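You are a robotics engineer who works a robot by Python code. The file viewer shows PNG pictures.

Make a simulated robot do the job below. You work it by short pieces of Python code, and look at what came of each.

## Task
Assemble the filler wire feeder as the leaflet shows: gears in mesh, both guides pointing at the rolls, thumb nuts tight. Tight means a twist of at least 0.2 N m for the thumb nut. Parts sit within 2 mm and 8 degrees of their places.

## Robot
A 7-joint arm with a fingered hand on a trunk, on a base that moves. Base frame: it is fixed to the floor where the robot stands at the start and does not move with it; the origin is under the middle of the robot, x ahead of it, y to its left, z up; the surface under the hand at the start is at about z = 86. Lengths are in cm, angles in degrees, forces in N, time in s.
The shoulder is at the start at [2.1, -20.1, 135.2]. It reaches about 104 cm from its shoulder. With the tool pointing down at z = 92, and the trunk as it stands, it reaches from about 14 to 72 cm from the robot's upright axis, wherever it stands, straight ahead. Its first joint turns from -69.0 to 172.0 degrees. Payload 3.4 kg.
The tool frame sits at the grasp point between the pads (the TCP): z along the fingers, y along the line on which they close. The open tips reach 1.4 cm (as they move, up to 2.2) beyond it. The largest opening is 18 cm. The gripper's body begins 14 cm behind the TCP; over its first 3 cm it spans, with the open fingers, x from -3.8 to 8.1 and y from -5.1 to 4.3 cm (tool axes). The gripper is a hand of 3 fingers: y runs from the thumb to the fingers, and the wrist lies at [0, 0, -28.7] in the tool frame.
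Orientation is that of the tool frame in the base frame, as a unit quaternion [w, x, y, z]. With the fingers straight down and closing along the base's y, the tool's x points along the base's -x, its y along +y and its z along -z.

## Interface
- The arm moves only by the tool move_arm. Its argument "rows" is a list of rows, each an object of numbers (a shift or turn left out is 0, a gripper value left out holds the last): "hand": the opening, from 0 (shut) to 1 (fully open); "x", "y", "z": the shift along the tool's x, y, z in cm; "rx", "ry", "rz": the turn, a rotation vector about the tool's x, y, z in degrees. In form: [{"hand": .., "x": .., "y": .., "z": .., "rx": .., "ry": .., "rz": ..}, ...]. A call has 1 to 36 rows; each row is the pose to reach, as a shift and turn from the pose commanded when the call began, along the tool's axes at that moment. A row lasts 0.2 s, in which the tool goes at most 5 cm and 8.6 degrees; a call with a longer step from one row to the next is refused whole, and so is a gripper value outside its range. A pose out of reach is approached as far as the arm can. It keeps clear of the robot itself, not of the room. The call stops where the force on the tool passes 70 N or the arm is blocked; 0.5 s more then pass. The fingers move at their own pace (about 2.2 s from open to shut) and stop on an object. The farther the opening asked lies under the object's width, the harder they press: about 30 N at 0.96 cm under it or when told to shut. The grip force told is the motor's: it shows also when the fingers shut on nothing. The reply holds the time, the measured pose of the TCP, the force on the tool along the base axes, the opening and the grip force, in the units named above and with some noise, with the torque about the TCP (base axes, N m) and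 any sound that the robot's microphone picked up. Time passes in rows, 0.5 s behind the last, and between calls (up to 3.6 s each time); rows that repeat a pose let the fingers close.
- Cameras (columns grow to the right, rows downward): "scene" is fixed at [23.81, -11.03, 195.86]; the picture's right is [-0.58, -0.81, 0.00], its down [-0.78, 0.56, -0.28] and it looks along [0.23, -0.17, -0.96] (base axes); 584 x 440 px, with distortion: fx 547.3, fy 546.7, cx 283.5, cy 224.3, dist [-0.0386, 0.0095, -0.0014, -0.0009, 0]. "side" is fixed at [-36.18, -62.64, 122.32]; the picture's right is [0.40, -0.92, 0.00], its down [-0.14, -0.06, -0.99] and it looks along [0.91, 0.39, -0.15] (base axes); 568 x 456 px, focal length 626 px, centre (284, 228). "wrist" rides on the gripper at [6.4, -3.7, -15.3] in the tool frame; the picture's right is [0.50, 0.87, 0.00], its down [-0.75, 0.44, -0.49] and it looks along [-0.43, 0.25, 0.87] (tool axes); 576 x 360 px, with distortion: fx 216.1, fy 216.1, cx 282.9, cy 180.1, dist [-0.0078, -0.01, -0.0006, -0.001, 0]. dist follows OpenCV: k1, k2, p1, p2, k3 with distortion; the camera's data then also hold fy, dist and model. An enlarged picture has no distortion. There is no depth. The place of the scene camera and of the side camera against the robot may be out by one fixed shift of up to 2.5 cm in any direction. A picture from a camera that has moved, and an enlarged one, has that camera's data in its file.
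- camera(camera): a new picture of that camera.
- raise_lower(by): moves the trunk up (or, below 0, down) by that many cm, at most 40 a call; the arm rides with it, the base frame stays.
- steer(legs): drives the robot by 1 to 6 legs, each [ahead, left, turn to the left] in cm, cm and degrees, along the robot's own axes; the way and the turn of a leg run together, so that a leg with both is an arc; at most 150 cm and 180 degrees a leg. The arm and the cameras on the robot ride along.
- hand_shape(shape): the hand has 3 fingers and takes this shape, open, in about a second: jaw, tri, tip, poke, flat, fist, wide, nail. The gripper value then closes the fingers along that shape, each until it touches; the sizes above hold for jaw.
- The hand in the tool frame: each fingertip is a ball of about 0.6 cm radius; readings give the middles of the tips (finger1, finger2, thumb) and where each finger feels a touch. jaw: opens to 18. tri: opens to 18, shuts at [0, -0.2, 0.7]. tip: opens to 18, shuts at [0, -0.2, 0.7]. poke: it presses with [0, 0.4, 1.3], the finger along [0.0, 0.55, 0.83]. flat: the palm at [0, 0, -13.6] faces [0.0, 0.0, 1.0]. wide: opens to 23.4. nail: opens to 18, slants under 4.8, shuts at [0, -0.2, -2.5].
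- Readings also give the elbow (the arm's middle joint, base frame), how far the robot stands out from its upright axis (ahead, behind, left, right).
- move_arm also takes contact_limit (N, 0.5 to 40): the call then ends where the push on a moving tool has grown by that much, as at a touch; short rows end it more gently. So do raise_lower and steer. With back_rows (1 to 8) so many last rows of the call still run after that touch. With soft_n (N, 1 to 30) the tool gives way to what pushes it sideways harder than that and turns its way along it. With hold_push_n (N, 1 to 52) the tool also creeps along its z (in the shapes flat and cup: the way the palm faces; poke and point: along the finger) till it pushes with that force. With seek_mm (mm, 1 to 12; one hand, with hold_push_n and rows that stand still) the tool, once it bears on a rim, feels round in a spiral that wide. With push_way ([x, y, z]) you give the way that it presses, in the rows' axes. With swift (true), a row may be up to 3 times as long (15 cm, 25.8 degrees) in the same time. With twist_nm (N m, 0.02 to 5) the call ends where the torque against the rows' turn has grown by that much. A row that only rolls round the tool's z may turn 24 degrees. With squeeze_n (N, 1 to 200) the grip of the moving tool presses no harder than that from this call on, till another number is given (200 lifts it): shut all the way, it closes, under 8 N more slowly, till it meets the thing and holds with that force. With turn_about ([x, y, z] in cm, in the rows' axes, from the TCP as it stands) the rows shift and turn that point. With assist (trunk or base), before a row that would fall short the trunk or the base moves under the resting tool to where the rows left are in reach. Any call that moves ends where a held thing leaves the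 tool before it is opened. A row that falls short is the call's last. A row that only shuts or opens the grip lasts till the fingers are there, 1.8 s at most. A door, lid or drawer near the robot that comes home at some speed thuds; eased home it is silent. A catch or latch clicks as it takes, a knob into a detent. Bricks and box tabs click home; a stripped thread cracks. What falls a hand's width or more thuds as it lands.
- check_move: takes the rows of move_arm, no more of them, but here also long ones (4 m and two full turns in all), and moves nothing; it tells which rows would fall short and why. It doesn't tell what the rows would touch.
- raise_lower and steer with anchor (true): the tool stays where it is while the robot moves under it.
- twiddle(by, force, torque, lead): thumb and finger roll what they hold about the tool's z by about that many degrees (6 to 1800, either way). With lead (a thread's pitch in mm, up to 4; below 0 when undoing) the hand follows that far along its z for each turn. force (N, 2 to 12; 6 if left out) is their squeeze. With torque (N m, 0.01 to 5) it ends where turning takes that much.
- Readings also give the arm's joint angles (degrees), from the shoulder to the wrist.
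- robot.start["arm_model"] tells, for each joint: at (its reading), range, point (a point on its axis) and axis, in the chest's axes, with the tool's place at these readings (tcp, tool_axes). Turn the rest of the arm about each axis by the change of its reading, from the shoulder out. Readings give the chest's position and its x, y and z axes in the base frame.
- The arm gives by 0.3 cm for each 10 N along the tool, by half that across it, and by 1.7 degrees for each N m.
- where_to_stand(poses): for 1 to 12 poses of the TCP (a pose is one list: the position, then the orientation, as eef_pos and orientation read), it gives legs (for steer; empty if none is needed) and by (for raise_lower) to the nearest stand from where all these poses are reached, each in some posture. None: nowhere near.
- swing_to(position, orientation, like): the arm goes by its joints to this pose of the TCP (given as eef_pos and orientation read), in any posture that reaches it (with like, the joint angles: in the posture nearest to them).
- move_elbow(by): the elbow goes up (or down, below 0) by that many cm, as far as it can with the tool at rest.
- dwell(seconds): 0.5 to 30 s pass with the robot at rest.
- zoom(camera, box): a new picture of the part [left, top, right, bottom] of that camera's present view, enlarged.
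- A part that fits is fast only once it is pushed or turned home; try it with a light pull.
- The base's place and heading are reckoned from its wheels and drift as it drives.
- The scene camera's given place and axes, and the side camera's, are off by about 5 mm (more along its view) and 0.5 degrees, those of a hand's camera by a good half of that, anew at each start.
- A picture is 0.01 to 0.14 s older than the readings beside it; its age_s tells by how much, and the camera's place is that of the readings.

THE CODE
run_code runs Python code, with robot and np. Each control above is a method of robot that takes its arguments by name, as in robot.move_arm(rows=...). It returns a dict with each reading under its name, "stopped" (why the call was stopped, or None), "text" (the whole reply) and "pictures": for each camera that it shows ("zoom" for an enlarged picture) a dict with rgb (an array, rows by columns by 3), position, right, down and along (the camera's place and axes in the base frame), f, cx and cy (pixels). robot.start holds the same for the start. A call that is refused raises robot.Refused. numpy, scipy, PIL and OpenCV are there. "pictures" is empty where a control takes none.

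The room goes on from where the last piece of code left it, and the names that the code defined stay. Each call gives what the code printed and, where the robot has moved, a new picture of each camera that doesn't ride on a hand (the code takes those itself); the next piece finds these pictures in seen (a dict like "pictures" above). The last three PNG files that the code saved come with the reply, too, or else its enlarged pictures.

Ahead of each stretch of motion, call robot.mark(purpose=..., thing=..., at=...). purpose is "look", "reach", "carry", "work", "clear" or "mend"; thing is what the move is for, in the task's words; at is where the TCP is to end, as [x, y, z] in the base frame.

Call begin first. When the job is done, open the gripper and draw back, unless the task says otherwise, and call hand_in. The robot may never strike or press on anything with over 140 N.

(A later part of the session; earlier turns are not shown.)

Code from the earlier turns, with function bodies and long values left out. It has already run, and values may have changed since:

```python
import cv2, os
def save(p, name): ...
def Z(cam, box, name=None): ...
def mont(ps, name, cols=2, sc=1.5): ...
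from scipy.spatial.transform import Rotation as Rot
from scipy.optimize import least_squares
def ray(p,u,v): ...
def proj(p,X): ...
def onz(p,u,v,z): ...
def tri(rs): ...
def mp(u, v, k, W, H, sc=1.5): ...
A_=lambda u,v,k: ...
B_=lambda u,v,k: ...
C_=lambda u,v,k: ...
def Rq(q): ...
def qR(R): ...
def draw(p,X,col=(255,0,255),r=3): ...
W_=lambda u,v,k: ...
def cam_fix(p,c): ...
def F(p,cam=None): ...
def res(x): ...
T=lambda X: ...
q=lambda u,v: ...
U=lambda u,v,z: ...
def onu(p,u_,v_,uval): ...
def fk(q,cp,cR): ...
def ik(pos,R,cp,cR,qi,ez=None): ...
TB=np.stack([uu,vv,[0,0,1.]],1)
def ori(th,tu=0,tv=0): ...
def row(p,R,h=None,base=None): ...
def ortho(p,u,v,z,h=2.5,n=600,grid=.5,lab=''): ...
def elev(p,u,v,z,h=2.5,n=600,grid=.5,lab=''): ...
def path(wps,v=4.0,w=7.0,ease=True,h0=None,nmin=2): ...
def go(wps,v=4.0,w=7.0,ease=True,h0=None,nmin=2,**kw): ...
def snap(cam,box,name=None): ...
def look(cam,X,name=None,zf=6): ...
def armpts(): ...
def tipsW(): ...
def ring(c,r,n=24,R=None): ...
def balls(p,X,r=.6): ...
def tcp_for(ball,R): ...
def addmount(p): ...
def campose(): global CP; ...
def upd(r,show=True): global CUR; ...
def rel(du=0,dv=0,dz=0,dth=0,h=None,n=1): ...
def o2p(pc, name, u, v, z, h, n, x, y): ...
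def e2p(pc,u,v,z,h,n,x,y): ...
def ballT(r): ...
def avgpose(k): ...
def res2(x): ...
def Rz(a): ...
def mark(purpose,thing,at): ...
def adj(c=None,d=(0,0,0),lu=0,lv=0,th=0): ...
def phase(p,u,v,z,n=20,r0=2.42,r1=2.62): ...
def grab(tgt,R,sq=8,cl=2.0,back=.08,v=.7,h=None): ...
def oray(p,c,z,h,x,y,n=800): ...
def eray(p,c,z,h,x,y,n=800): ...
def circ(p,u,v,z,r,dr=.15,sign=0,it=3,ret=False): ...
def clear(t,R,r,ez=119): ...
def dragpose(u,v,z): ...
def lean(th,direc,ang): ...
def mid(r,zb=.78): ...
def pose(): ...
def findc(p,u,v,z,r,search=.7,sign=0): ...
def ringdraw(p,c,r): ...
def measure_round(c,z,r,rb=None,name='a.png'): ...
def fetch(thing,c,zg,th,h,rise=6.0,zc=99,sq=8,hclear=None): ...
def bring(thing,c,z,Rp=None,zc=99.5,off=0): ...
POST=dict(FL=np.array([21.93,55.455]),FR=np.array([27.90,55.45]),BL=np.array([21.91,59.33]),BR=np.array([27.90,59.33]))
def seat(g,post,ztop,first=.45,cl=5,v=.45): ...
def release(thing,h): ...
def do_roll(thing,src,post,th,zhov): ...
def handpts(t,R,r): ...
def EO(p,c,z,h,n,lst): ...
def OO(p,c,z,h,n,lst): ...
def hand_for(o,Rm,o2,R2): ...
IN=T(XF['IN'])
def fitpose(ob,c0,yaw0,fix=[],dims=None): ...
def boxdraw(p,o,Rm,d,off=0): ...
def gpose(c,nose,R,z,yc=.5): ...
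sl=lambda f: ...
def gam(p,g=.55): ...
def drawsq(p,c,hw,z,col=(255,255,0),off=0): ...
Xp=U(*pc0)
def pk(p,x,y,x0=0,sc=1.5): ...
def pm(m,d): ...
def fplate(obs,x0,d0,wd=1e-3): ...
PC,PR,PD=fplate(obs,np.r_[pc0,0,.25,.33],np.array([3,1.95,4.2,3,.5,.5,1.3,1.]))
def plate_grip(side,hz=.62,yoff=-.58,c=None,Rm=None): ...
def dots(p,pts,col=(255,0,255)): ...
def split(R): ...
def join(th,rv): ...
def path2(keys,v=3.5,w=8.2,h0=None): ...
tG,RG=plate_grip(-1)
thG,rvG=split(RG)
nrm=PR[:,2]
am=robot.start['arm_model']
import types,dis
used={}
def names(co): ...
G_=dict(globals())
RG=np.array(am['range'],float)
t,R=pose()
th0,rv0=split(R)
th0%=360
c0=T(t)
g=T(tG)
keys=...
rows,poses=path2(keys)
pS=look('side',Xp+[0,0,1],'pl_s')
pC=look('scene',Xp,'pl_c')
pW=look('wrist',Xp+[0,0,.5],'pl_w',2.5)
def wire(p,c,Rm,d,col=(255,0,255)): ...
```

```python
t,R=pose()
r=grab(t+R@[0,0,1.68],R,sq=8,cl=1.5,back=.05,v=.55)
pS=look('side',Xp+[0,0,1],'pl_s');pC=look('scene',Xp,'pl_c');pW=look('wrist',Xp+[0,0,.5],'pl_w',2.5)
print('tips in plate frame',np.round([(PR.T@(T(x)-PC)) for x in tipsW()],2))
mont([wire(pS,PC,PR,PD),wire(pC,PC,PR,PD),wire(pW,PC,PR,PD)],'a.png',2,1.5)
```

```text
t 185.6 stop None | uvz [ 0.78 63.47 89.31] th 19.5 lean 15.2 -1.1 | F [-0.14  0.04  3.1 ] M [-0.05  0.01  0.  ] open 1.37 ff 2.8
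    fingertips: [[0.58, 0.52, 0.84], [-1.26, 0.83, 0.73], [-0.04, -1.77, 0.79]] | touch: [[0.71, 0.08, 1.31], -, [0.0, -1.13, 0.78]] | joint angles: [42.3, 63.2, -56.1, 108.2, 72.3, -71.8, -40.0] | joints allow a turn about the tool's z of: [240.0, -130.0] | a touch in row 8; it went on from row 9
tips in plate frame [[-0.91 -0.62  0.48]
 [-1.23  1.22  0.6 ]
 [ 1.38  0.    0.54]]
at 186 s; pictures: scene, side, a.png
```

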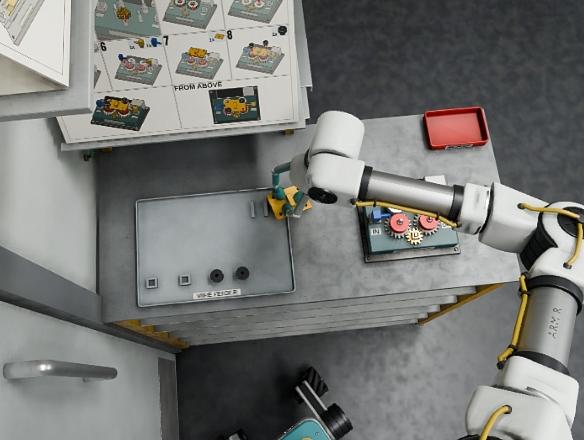

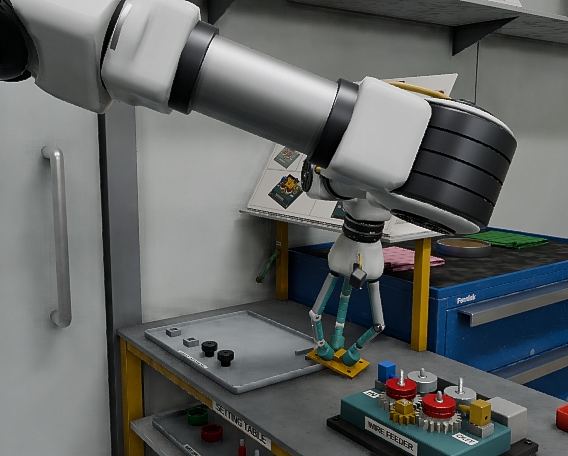

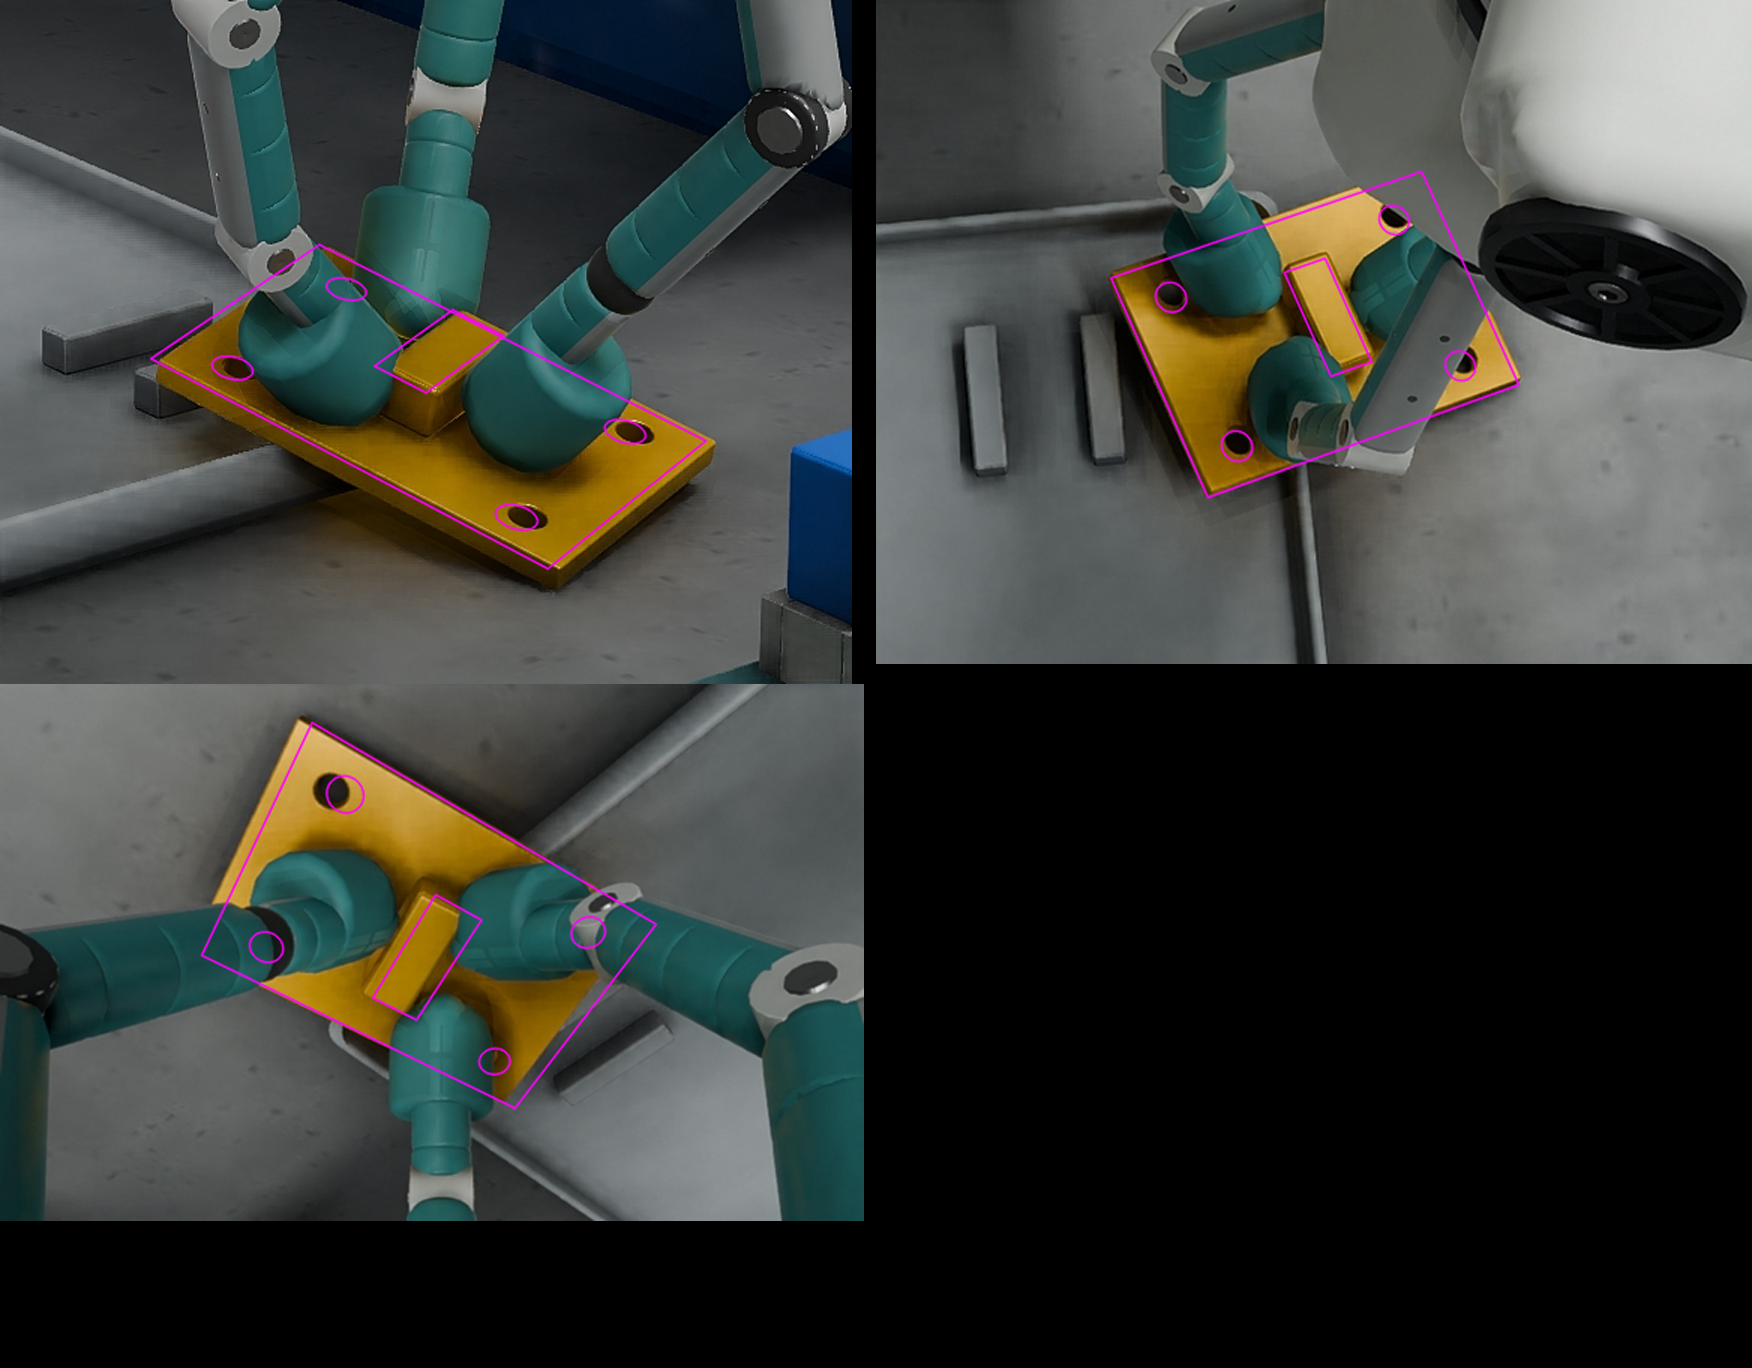

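```python
mark('reach','yellow plate',pose()[0])
r=upd(robot.move_arm(rows=[{'z':-.1,'hand':0.0},{'z':-.1,'hand':0.0},{'z':-.1,'hand':0.0}],squeeze_n=8))
print(r['text'])
pW=look('wrist',Xp+[0,0,.5],'pl_w',4);pS=look('side',Xp+[0,0,1],'pl_s')
mont([pW,pS],'a.png',2,1.5)
```

```text
t 186.3 stop None | uvz [ 0.72 63.45 89.42] th 19.5 lean 15.1 -1.0 | F [-0.61 -0.35 -0.6 ] M [-0.04 -0.    0.01] open 1.3 ff 7.8
    mean force: [-0.38, -0.07, -0.97] | fingertips: [[0.31, 0.54, 0.69], [-0.65, 0.46, 0.48], [0.07, -1.49, 0.67]] | touch: [[0.08, 0.15, 0.66], [-0.45, 0.21, 0.54], [-0.06, -1.15, 0.72]] | joint angles: [42.3, 63.2, -56.1, 108.3, 72.2, -71.8, -39.8] | joints allow a turn about the tool's z of: [240.0, -130.0]
time_s: 186.3
eef_pos: [54.5, -32.5, 89.42]
orientation: [0.064, 0.099, 0.986, 0.118]
contact_force: [0.0, 0.7, -0.6]
mean force: [-0.38, -0.07, -0.97]
moment: [0.02, 0.04, 0.01]
opening: 1.3
finger_force: 7.8
shape: jaw
fingertips: [[0.31, 0.54, 0.69], [-0.65, 0.46, 0.48], [0.07, -1.49, 0.67]]
touch: [[0.08, 0.15, 0.66], [-0.45, 0.21, 0.54], [-0.06, -1.15, 0.72]]
joint angles: [42.3, 63.2, -56.1, 108.3, 72.2, -71.8, -39.8]
elbow: [16.64, -53.51, 121.46]
joints allow a turn about the tool's z of: [240.0, -130.0]
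trunk travel left (down, up): [-45.4, 8.8]
robot x, y, heading: [-0.04, 0.26, -0.3]
stands out: [59.8, 25.6, 23.9, 62.2]
chest position: [0.36, -0.82, 134.8]
chest axes: [[1.0, 0.0001, -0.0065], [0.0, 1.0, 0.0055], [0.0065, -0.0055, 1.0]]
at 186 s; pictures: scene, side, a.png
```

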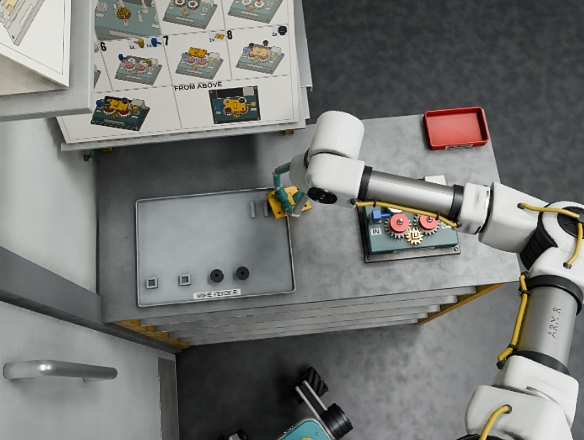

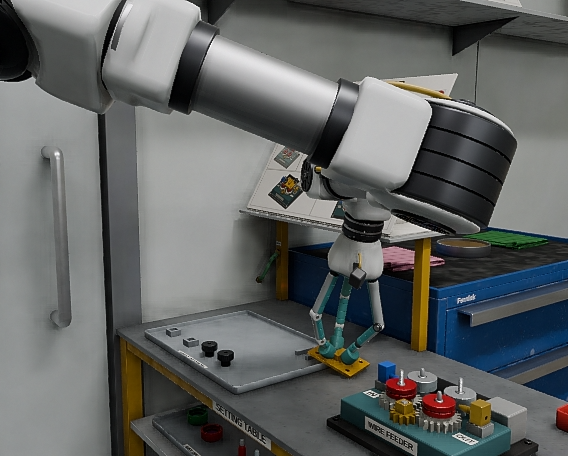

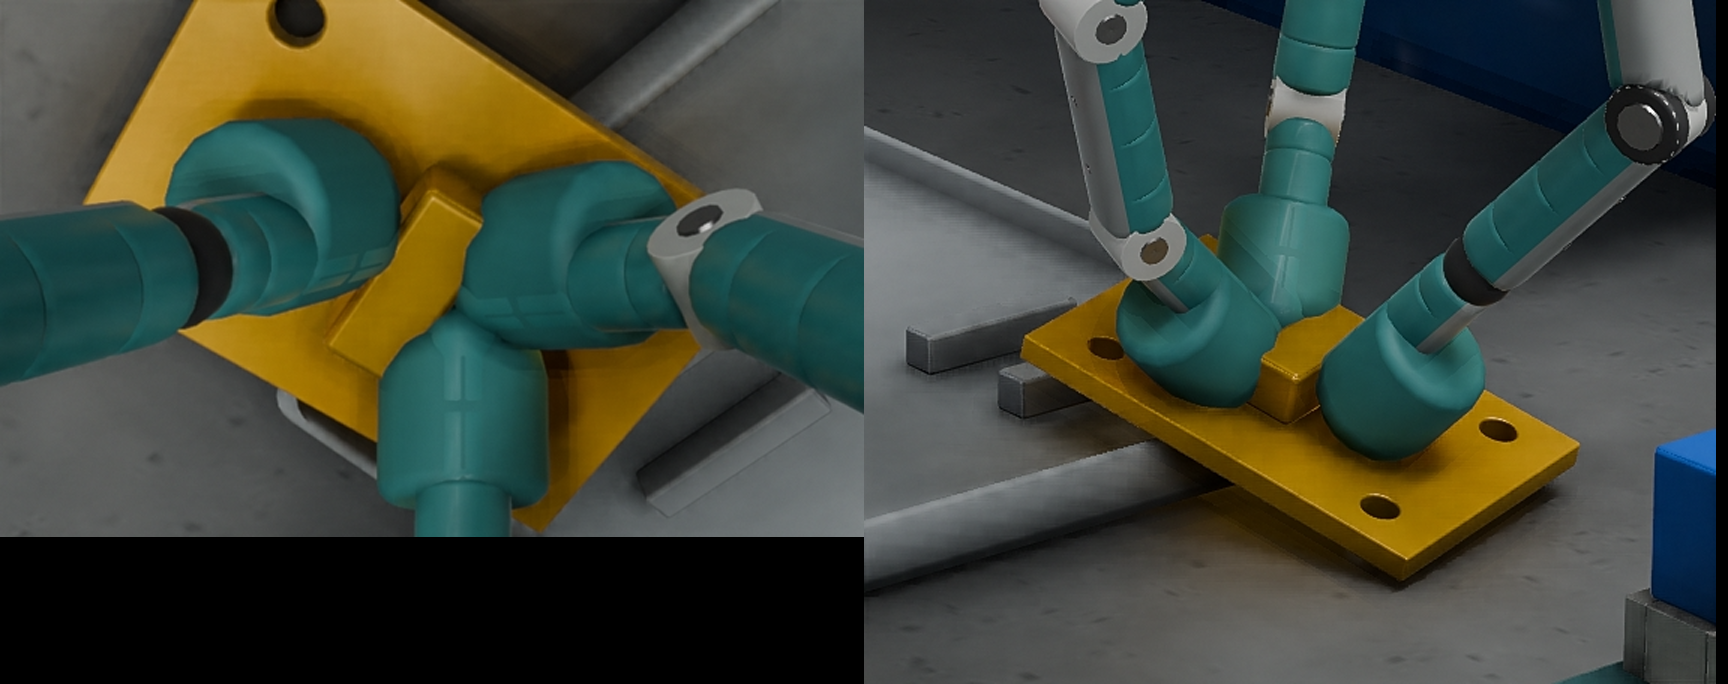

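```python
pC=look('scene',Xp,'pl_c')
obs=[(pS,pk(pS,x,y,864),m) for (x,y),m in [((1106,348),('H',-1,-1)),((1498,430),('H',1,1)),((1380,506),('H',1,-1)),((1026,336),('C',-1,-1)),((1408,560),('C',1,-1)),((1580,443),('C',1,1)),((1404,581),('D',1,-1)),((1297,379),('T',1,-1)),((1288,423),('B',1,-1))]]
x0=np.r_[PC,Rot.from_matrix(PR).as_rotvec()]
c1,R1,_=fplate(obs,x0,PD,100)
mont([wire(pS,c1,R1,PD),wire(pC,c1,R1,PD)],'a.png',2,1.5)
print('tips in plate frame',np.round([(R1.T@(T(x)-c1)) for x in tipsW()],2))
```

```text
c [ 0.95 63.75 88.17] yaw 16.4 normal [0.27 0.01 0.96] dims [2.99 1.94 4.16 2.85 0.46 0.54 1.36 1.04] 
res [0.02 0.01 0.03 0.02 0.03 0.01 0.02 0.01 0.12]
tips in plate frame [[-1.14 -0.47  0.43]
 [-1.11  0.49  0.67]
 [ 0.88 -0.12  0.49]]
at 186 s; pictures: a.png
```

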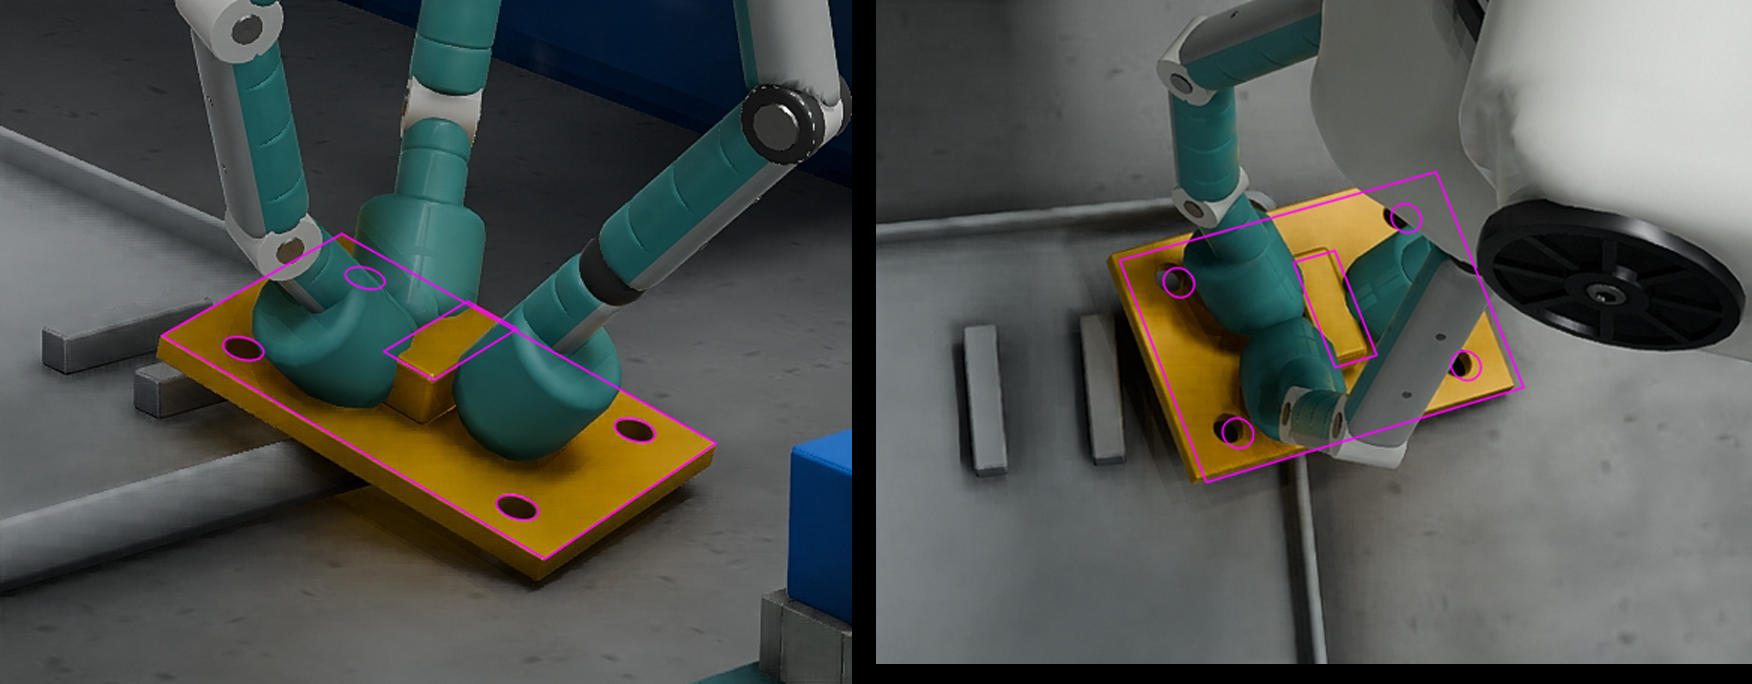

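```python
obs+=[(pC,pk(pC,x,y,876),m) for (x,y),m in [((1172,278),('H',-1,1)),((1229,430),('H',-1,-1)),((1458,362),('H',1,-1)),((1113,256),('C',-1,1)),((1196,480),('C',-1,-1)),((1514,387),('C',1,-1))]]
c1,R1,_=fplate(obs,x0,PD,100)
print('tips in plate frame',np.round([(R1.T@(T(x)-c1)) for x in tipsW()],2))
PCEN=np.mean([POST[k] for k in POST],0);print(PCEN)
tH,RH=hand_for(c1,R1,[PCEN[0],PCEN[1],95.75],np.eye(3));thH,rvH=split(RH);print(T(tH),thH,np.degrees(rvH))
t,R=pose();th0,rv0=split(R);c0=T(t);g=T(tH)
keys=[(c0,th0,rv0,0),(c0+nrm*1.6,th0,rv0,0),(c0+[3,-1.5,6],th0*.7+thH*.3,rv0*.55+rvH*.45,0),(np.array([12,59.3,98.4]),th0*.3+thH*.7,rv0*.15+rvH*.85,0),(g+[-3,0,1.2],thH,rvH,0),(g,thH,rvH,0)]
rows,poses=path2(keys,v=2.8,w=5)
for r_ in rows: r_.pop('hand')
print(len(rows),robot.check_move(rows=rows)['text'])
tt,RR=pose()
for p,Rr,h in poses:
    Rd=TB.T@Rr@RR.T@TB;cc=T(p)+Rd@(c1-T(tt));cs=np.array([cc+Rd@R1@pm(('D',a,b),PD) for a in(-1,1) for b in (-1,1)])
    print(T(p),'plate u max %.1f zmin %.1f'%(cs[:,0].max(),cs[:,2].min()))
```

```text
c [ 0.79 63.88 88.09] yaw 16.2 normal [0.27 0.   0.96] dims [2.99 1.94 4.16 2.85 0.46 0.54 1.36 1.04] 
res [0.02 0.01 0.02 0.01 0.03 0.02 0.04 0.02 0.13 0.01 0.03 0.   0.01 0.06 0.08]
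tips in plate frame [[-1.04 -0.63  0.56]
 [-1.02  0.32  0.78]
 [ 0.97 -0.28  0.6 ]]
[24.91 57.39]
[24.38 57.08 97.01] 3.2190506544605024 [ 1.02 -0.63  0.  ]
13 every row is in reach
fingertips at the last pose, as now bent (base frame): [[37.1, -49.2, 96.3], [38.0, -49.7, 96.5], [36.4, -51.1, 96.3]]
[ 1.01 63.43 90.56] plate u max 5.6 zmin 87.5
[ 1.81 63.15 92.61] plate u max 6.4 zmin 89.7
[ 2.94 62.38 94.58] plate u max 7.7 zmin 92.0
[ 4.74 61.52 96.13] plate u max 9.5 zmin 93.8
[ 6.97 60.75 97.26] plate u max 11.8 zmin 95.1
[ 9.36 60.04 98.05] plate u max 14.2 zmin 96.0
[11.85 59.34 98.4 ] plate u max 16.7 zmin 96.5
[14.36 58.59 98.39] plate u max 19.1 zmin 96.6
[16.86 57.83 98.35] plate u max 21.6 zmin 96.6
[19.41 57.25 98.29] plate u max 24.1 zmin 96.6
[22.01 57.08 98.11] plate u max 26.7 zmin 96.4
[23.68 57.08 97.37] plate u max 28.4 zmin 95.7
[24.38 57.08 97.01] plate u max 29.1 zmin 95.3
at 186 s; pictures: scene, side
```

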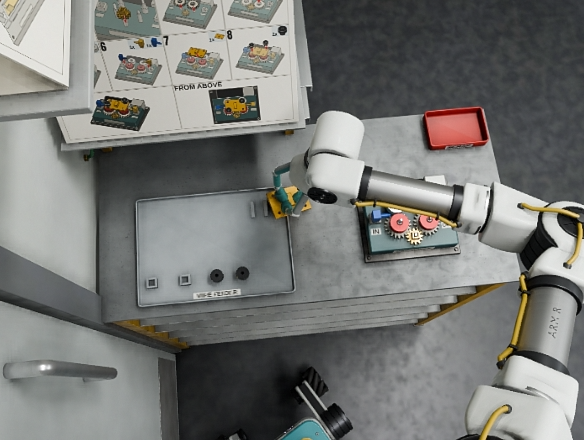

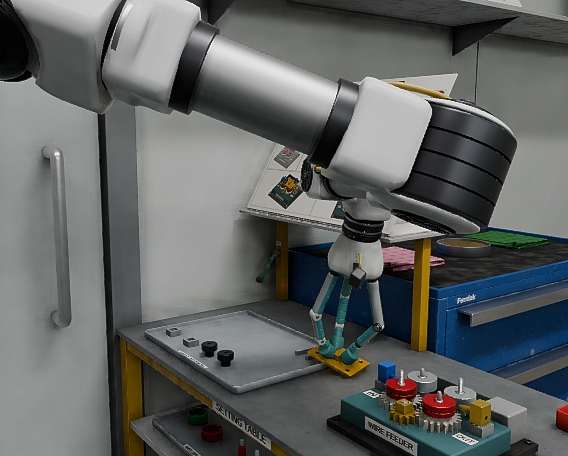

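```python
g=T(tH)+[0,0,.2]
keys=[(c0,th0,rv0,0),(c0+nrm*1.6,th0,rv0,0),(c0+[3,-1.5,6],th0*.7+thH*.3,rv0*.55+rvH*.45,0),(np.array([12,59.3,98.5]),th0*.3+thH*.7,rv0*.15+rvH*.85,0),(g+[-3,0,1.1],thH,rvH,0),(g,thH,rvH,0)]
rows,poses=path2(keys,v=2.6,w=5)
for r_ in rows: r_.pop('hand')
mark('carry','yellow plate',tH+U(0,0,-2.3))
r=upd(robot.move_arm(rows=rows))
Xf=U(PCEN[0],PCEN[1],95.3)
pS=look('side',Xf,'pl_s');pC=look('scene',Xf,'pl_c');pW=look('wrist',Xf,'pl_w',2.5)
c2=np.array([PCEN[0],PCEN[1],95.95])
mont([wire(pS,c2,np.eye(3),PD),wire(pC,c2,np.eye(3),PD),wire(pW,c2,np.eye(3),PD)],'a.png',2,1.5)
```

```text
t 189.5 stop None | uvz [24.45 57.09 97.08] th 3.5 lean -0.6 -0.9 | F [ 0.83  0.37 -1.6 ] M [ 0.01 -0.01  0.03] open 1.32 ff 8.0
    fingertips: [[0.31, 0.37, 0.59], [-0.68, 0.42, 0.43], [-0.03, -1.6, 0.76]] | touch: [[0.19, 0.08, 0.67], [-0.46, 0.17, 0.55], [0.01, -1.19, 0.69]] | joint angles: [38.4, 95.7, -56.1, 125.9, 81.6, -73.3, -30.2] | joints allow a turn about the tool's z of: [200.0, -140.0]
at 189 s; pictures: scene, side, a.png
```

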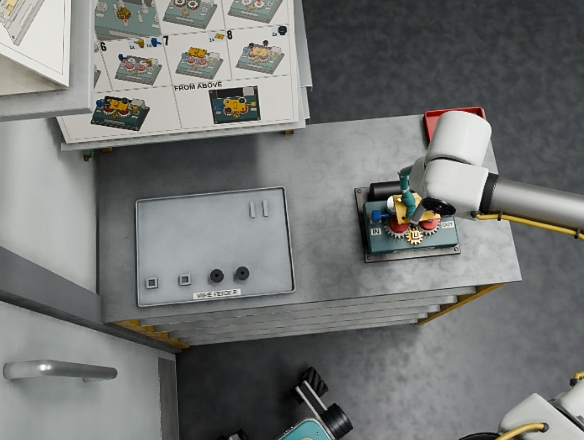

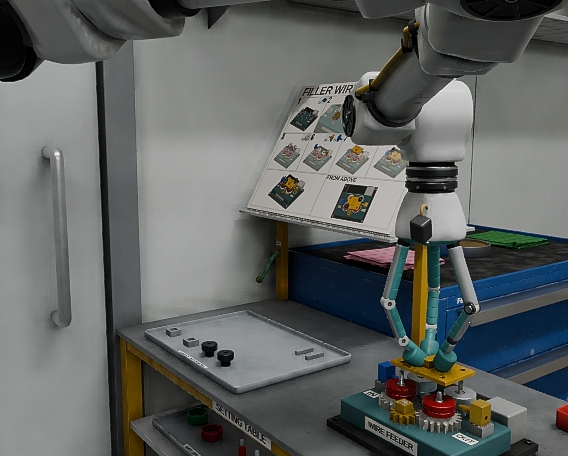

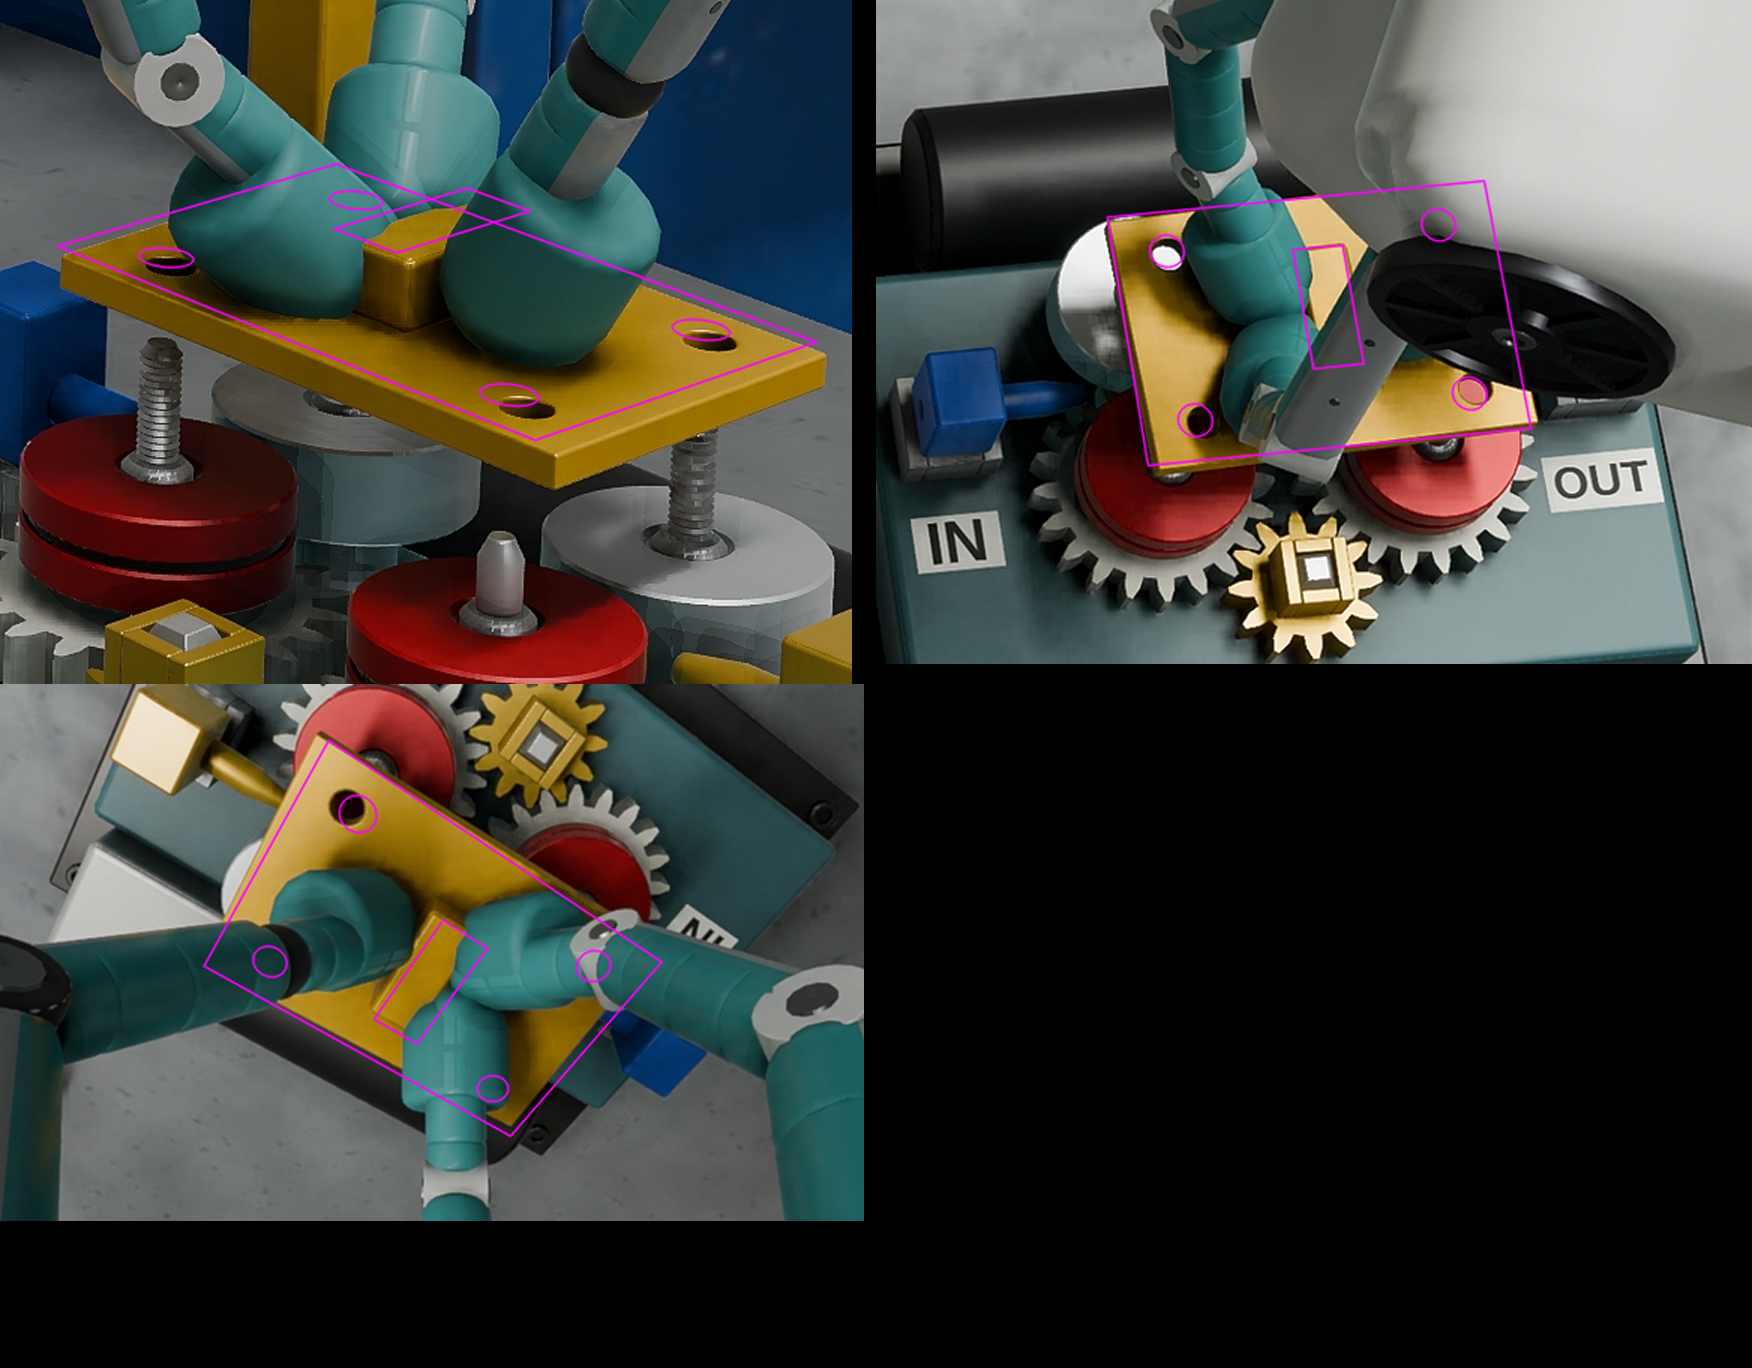

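```python
def edgefit(ps_,c,Rm,d,it=4,rng=.2,show=True):
    """refine the plate's pose on image edges: hole rims and outline"""
    an=np.linspace(0,2*np.pi,28,endpoint=False);M=[];N=[]
    for a in(-1,1):
        for b in(-1,1):
            for x in an: M.append([a*d[0]+.385*np.cos(x),b*d[1]+.385*np.sin(x),0]);N.append([-np.sin(x),np.cos(x),0])
    for s_ in(-1,1):
        for x in np.linspace(-.95,.95,30): M.append([x*d[2],s_*d[3],0]);N.append([1,0,0])
        for x in np.linspace(-.95,.95,22): M.append([s_*d[2],x*d[3],0]);N.append([0,1,0])
    M=np.array(M);N=np.array(N,float);x=np.r_[c,Rot.from_matrix(Rm).as_rotvec()]
    ims=[cv2.GaussianBlur(np.asarray(p['rgb']).astype(np.float32),(0,0),.7) for p in ps_]
    for i in range(it):
        Rm=Rot.from_rotvec(x[3:]).as_matrix();data=[]
        for p,im in zip(ps_,ims):
            X=(x[:3]+M@Rm.T)@TB.T;uv=proj(p,X);tg=proj(p,X+.05*N@Rm.T@TB.T)-uv;tg/=np.linalg.norm(tg,axis=1)[:,None];nn=np.c_[-tg[:,1],tg[:,0]]
            k=p['f']/((X.mean(0)-p['position'])@p['along']);ss=np.linspace(-rng,rng,31)*k
            m=(uv[:,None]+ss[None,:,None]*nn[:,None]).astype(np.float32);sm=cv2.remap(im,m[...,0],m[...,1],cv2.INTER_CUBIC)
            yel=((sm[...,0]-sm[...,2]>35)&(sm[...,1]>.5*sm[...,0])&(sm[...,1]<.92*sm[...,0])).mean(1)>.2
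            g=np.linalg.norm(np.gradient(sm,axis=1),axis=2);j=g.argmax(1);ok=yel&(j>0)&(j<30)&(g.max(1)>np.percentile(g.max(1)[yel],15))
            data.append((p,ok,uv+ss[j][:,None]*nn,nn,k))
        def f(x):
            X=(x[:3]+M@Rot.from_rotvec(x[3:]).as_matrix().T)@TB.T
            return np.concatenate([((proj(p,X[ok])-e[ok])*nn[ok]).sum(1)/k for p,ok,e,nn,k in data])
        s=least_squares(f,x,loss='cauchy',f_scale=.015);x=s.x;rng=max(rng*.6,.07)
    Rm=Rot.from_rotvec(x[3:]).as_matrix()
    if show: print('c',np.round(x[:3],3),'yaw %.2f lean u %.2f v %.2f'%(np.degrees(np.arctan2(Rm[1,0],Rm[0,0])),np.degrees(Rm[0,2]),np.degrees(Rm[1,2])),'n',len(s.fun),'inl %.2f'%np.mean(np.abs(s.fun)<.025))
    return x[:3],Rm
obs=[(pS,pk(pS,x,y),m) for (x,y),m in [((169,268),('H',-1,-1)),((709,341),('H',1,1)),((526,408),('H',1,-1)),((63,256),('C',-1,-1)),((554,456),('C',1,-1)),((826,353),('C',1,1))]]
obs+=[(pC,pk(pC,x,y,876),m) for (x,y),m in [((1168,252),('H',-1,1)),((1199,420),('H',-1,-1)),((1473,390),('H',1,-1)),((1109,219),('C',-1,1)),((1151,465),('C',-1,-1)),((1537,421),('C',1,-1))]]
c2,R2,_=fplate(obs,np.r_[c2,0,0,0],PD,100)
c3,R3=edgefit([pS,pC],c2,R2,PD,rng=.1)
for k,(a,b) in dict(FL=(-1,-1),FR=(1,-1),BL=(-1,1),BR=(1,1)).items(): print(k,np.round(c3+R3@[a*PD[0],b*PD[1],-.46]-np.r_[POST[k],0],3))
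def posts(p):
    q=dict(p);im=np.asarray(p['rgb']).astype(np.uint8).copy()
    for k,zt in dict(FL=94.74,FR=94.03,BL=94.03,BR=94.74).items():
        pts=proj(p,np.array([U(*POST[k],92.97),U(*POST[k],zt)]));cv2.polylines(im,[np.round(pts*16).astype(np.int32)],False,(0,255,0),1,cv2.LINE_AA,4)
    q['rgb']=im;return q
mont([posts(wire(pS,c3,R3,PD)),posts(wire(pC,c3,R3,PD))],'a.png',2,1.55)
```

```text
c [25.01 57.47 95.81] yaw 1.3 normal [0.01 0.   1.  ] dims [2.99 1.94 4.16 2.85 0.46 0.54 1.36 1.04] 
res [0.06 0.01 0.03 0.02 0.02 0.01 0.   0.03 0.03 0.03 0.08 0.07]
c [25.05 57.44 95.83] yaw 1.96 lean u 1.06 v 0.22 n 220 inl 0.81
FL [ 0.2  -0.06 95.43]
FR [ 0.19  0.15 95.32]
BL [ 0.08 -0.06 95.42]
BR [ 0.06  0.15 95.31]
at 189 s; pictures: a.png
```

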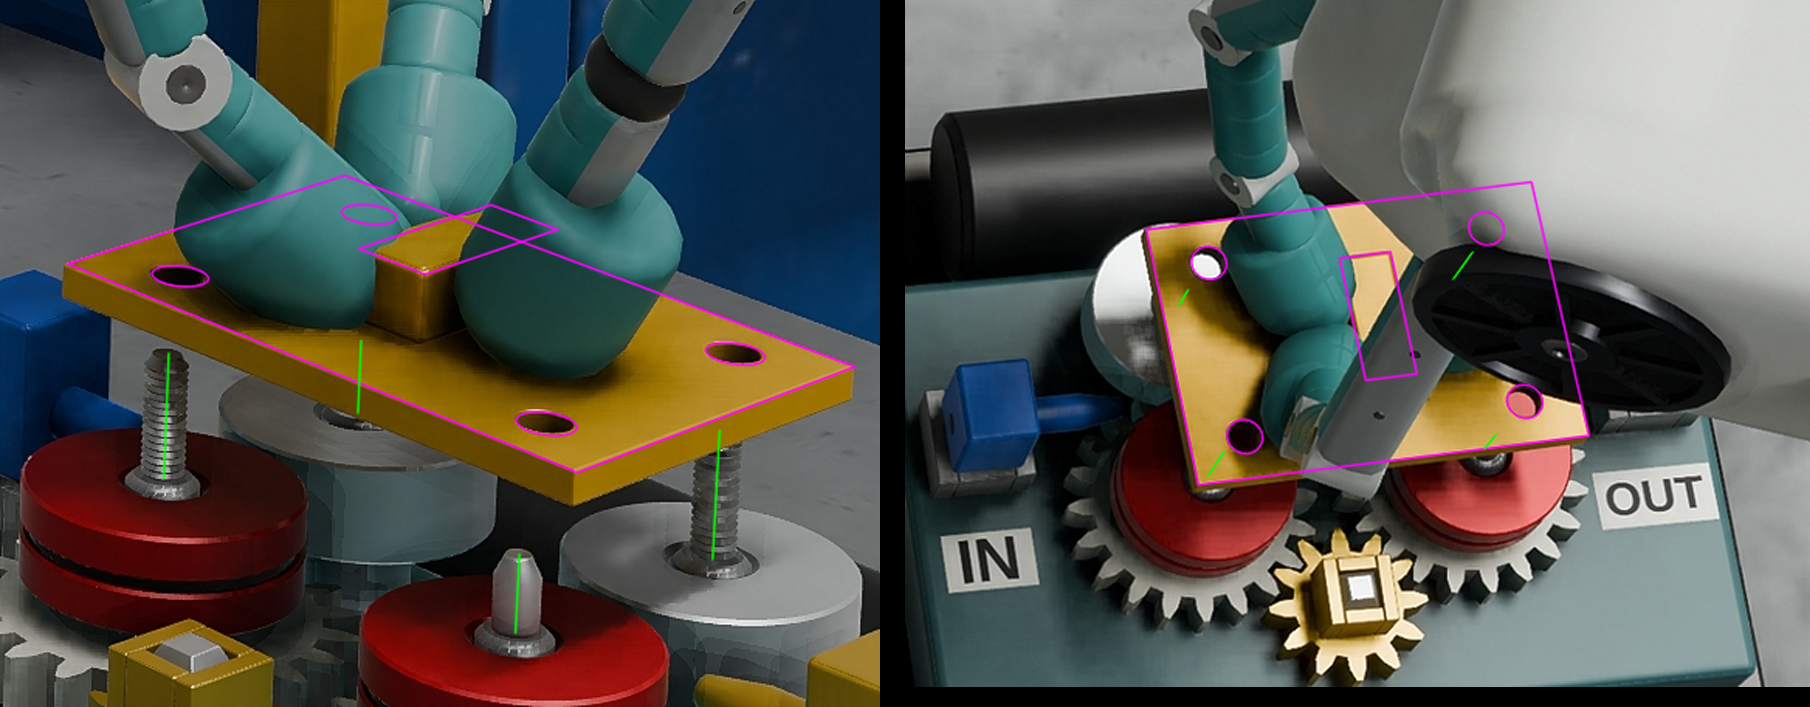

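```python
tH,RH=hand_for(c3,R3,[PCEN[0],PCEN[1],95.36],np.eye(3))
r=go([(tH,RH)],v=.4,w=2,contact_limit=3)
def meas_plate(c,Rm=np.eye(3),rng=.2):
    global pS,pC
    Xf=U(c[0],c[1],c[2]-.5);pS=look('side',Xf,'pl_s');pC=look('scene',Xf,'pl_c')
    c3,R3=edgefit([pS,pC],np.array(c),Rm,PD,5,rng)
    for k,(a,b) in dict(FL=(-1,-1),FR=(1,-1),BL=(-1,1),BR=(1,1)).items(): print(k,np.round(c3+R3@[a*PD[0],b*PD[1],-.46]-np.r_[POST[k],0],3))
    mont([posts(wire(pS,c3,R3,PD)),posts(wire(pC,c3,R3,PD))],'a.png',2,1.55)
    return c3,R3
c3,R3=meas_plate([PCEN[0],PCEN[1],95.36])
```

```text
t 190.7 stop None | uvz [24.25 57.12 96.57] th 1.3 lean -1.8 -1.1 | F [ 0.19  0.46 -1.2 ] M [0.01 0.01 0.  ] open 1.36 ff 8.5
    fingertips: [[0.31, 0.37, 0.59], [-0.68, 0.42, 0.43], [-0.03, -1.6, 0.76]] | touch: [[0.21, -0.01, 0.67], [-0.61, 0.09, 0.67], [-0.05, -1.29, 0.65]] | joint angles: [38.1, 94.4, -56.1, 126.0, 79.9, -74.6, -26.7] | joints allow a turn about the tool's z of: [200.0, -140.0]
c [24.94 57.46 95.35] yaw -0.96 lean u 0.34 v 0.26 n 206 inl 0.83
FL [-0.01  0.11 94.91]
FR [-0.01  0.01 94.88]
BL [ 0.07  0.12 94.89]
BR [ 0.05  0.01 94.86]
at 191 s; pictures: scene, side, a.png
```

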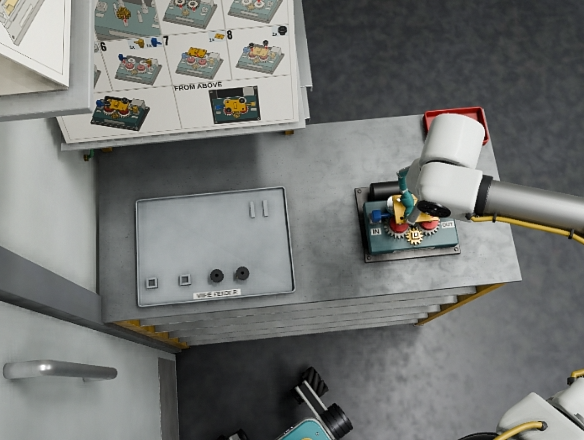

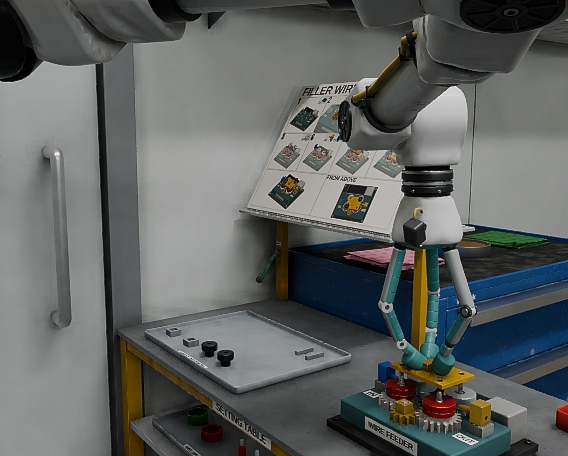

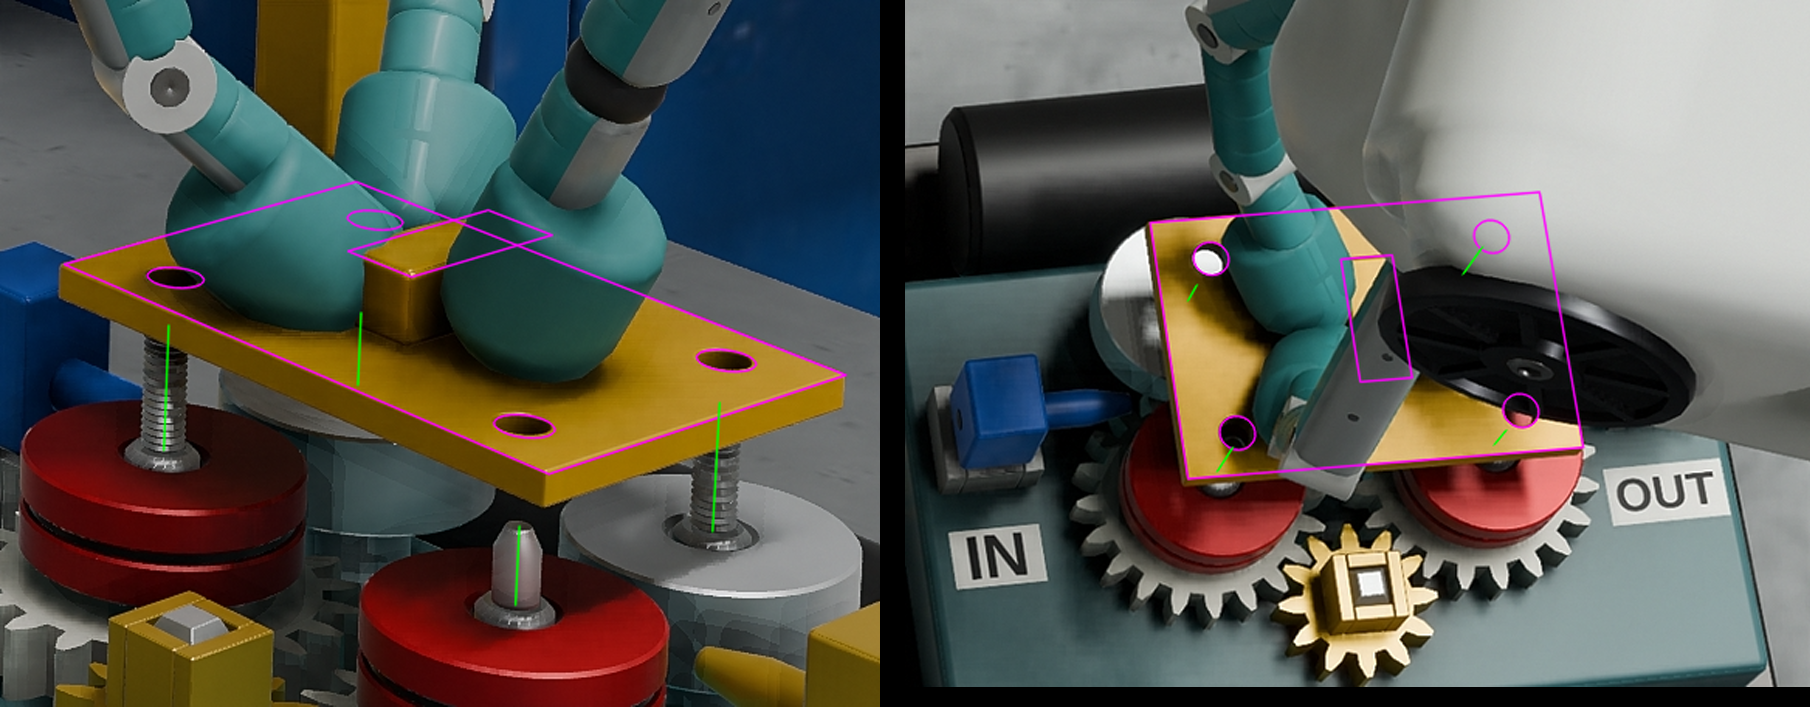

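```python
t,R=pose();Rn=TB@Rz(.7)@TB.T@R
Rfix=Rz(.7)@R3
t1,Rn=hand_for(c3,R3,[PCEN[0],PCEN[1],95.26],Rfix);t2,_=hand_for(c3,R3,[PCEN[0],PCEN[1],93.33],Rfix)
mark('work','yellow plate',t2)
r=go([(t1,Rn),(t2,Rn)],v=.25,w=1.5,contact_limit=4)
zt=c3[2]+(pose()[0]-t)[2];print(zt)
c3,R3=meas_plate([PCEN[0],PCEN[1],zt])
```

```text
t 193.4 stop None | uvz [24.23 57.04 94.75] th 1.8 lean -1.9 -1.0 | F [ 0.34 -1.19  0.7 ] M [0.02 0.01 0.01] open 1.35 ff 8.1
    fingertips: [[0.31, 0.37, 0.59], [-0.68, 0.42, 0.43], [-0.03, -1.6, 0.76]] | touch: [[0.13, -0.06, 0.63], [-0.58, 0.02, 0.59], [-0.03, -1.3, 0.72]] | joint angles: [36.6, 93.4, -57.4, 125.2, 77.8, -72.8, -26.7] | joints allow a turn about the tool's z of: [200.0, -140.0]
93.51876236015296
c [24.91 57.4  93.53] yaw -0.57 lean u 0.28 v -0.66 n 173 inl 0.80
FL [-0.03  0.04 93.07]
FR [-0.03 -0.01 93.04]
BL [ 0.03  0.05 93.11]
BR [ 0.01 -0.01 93.08]
at 193 s; pictures: scene, side, a.png
```

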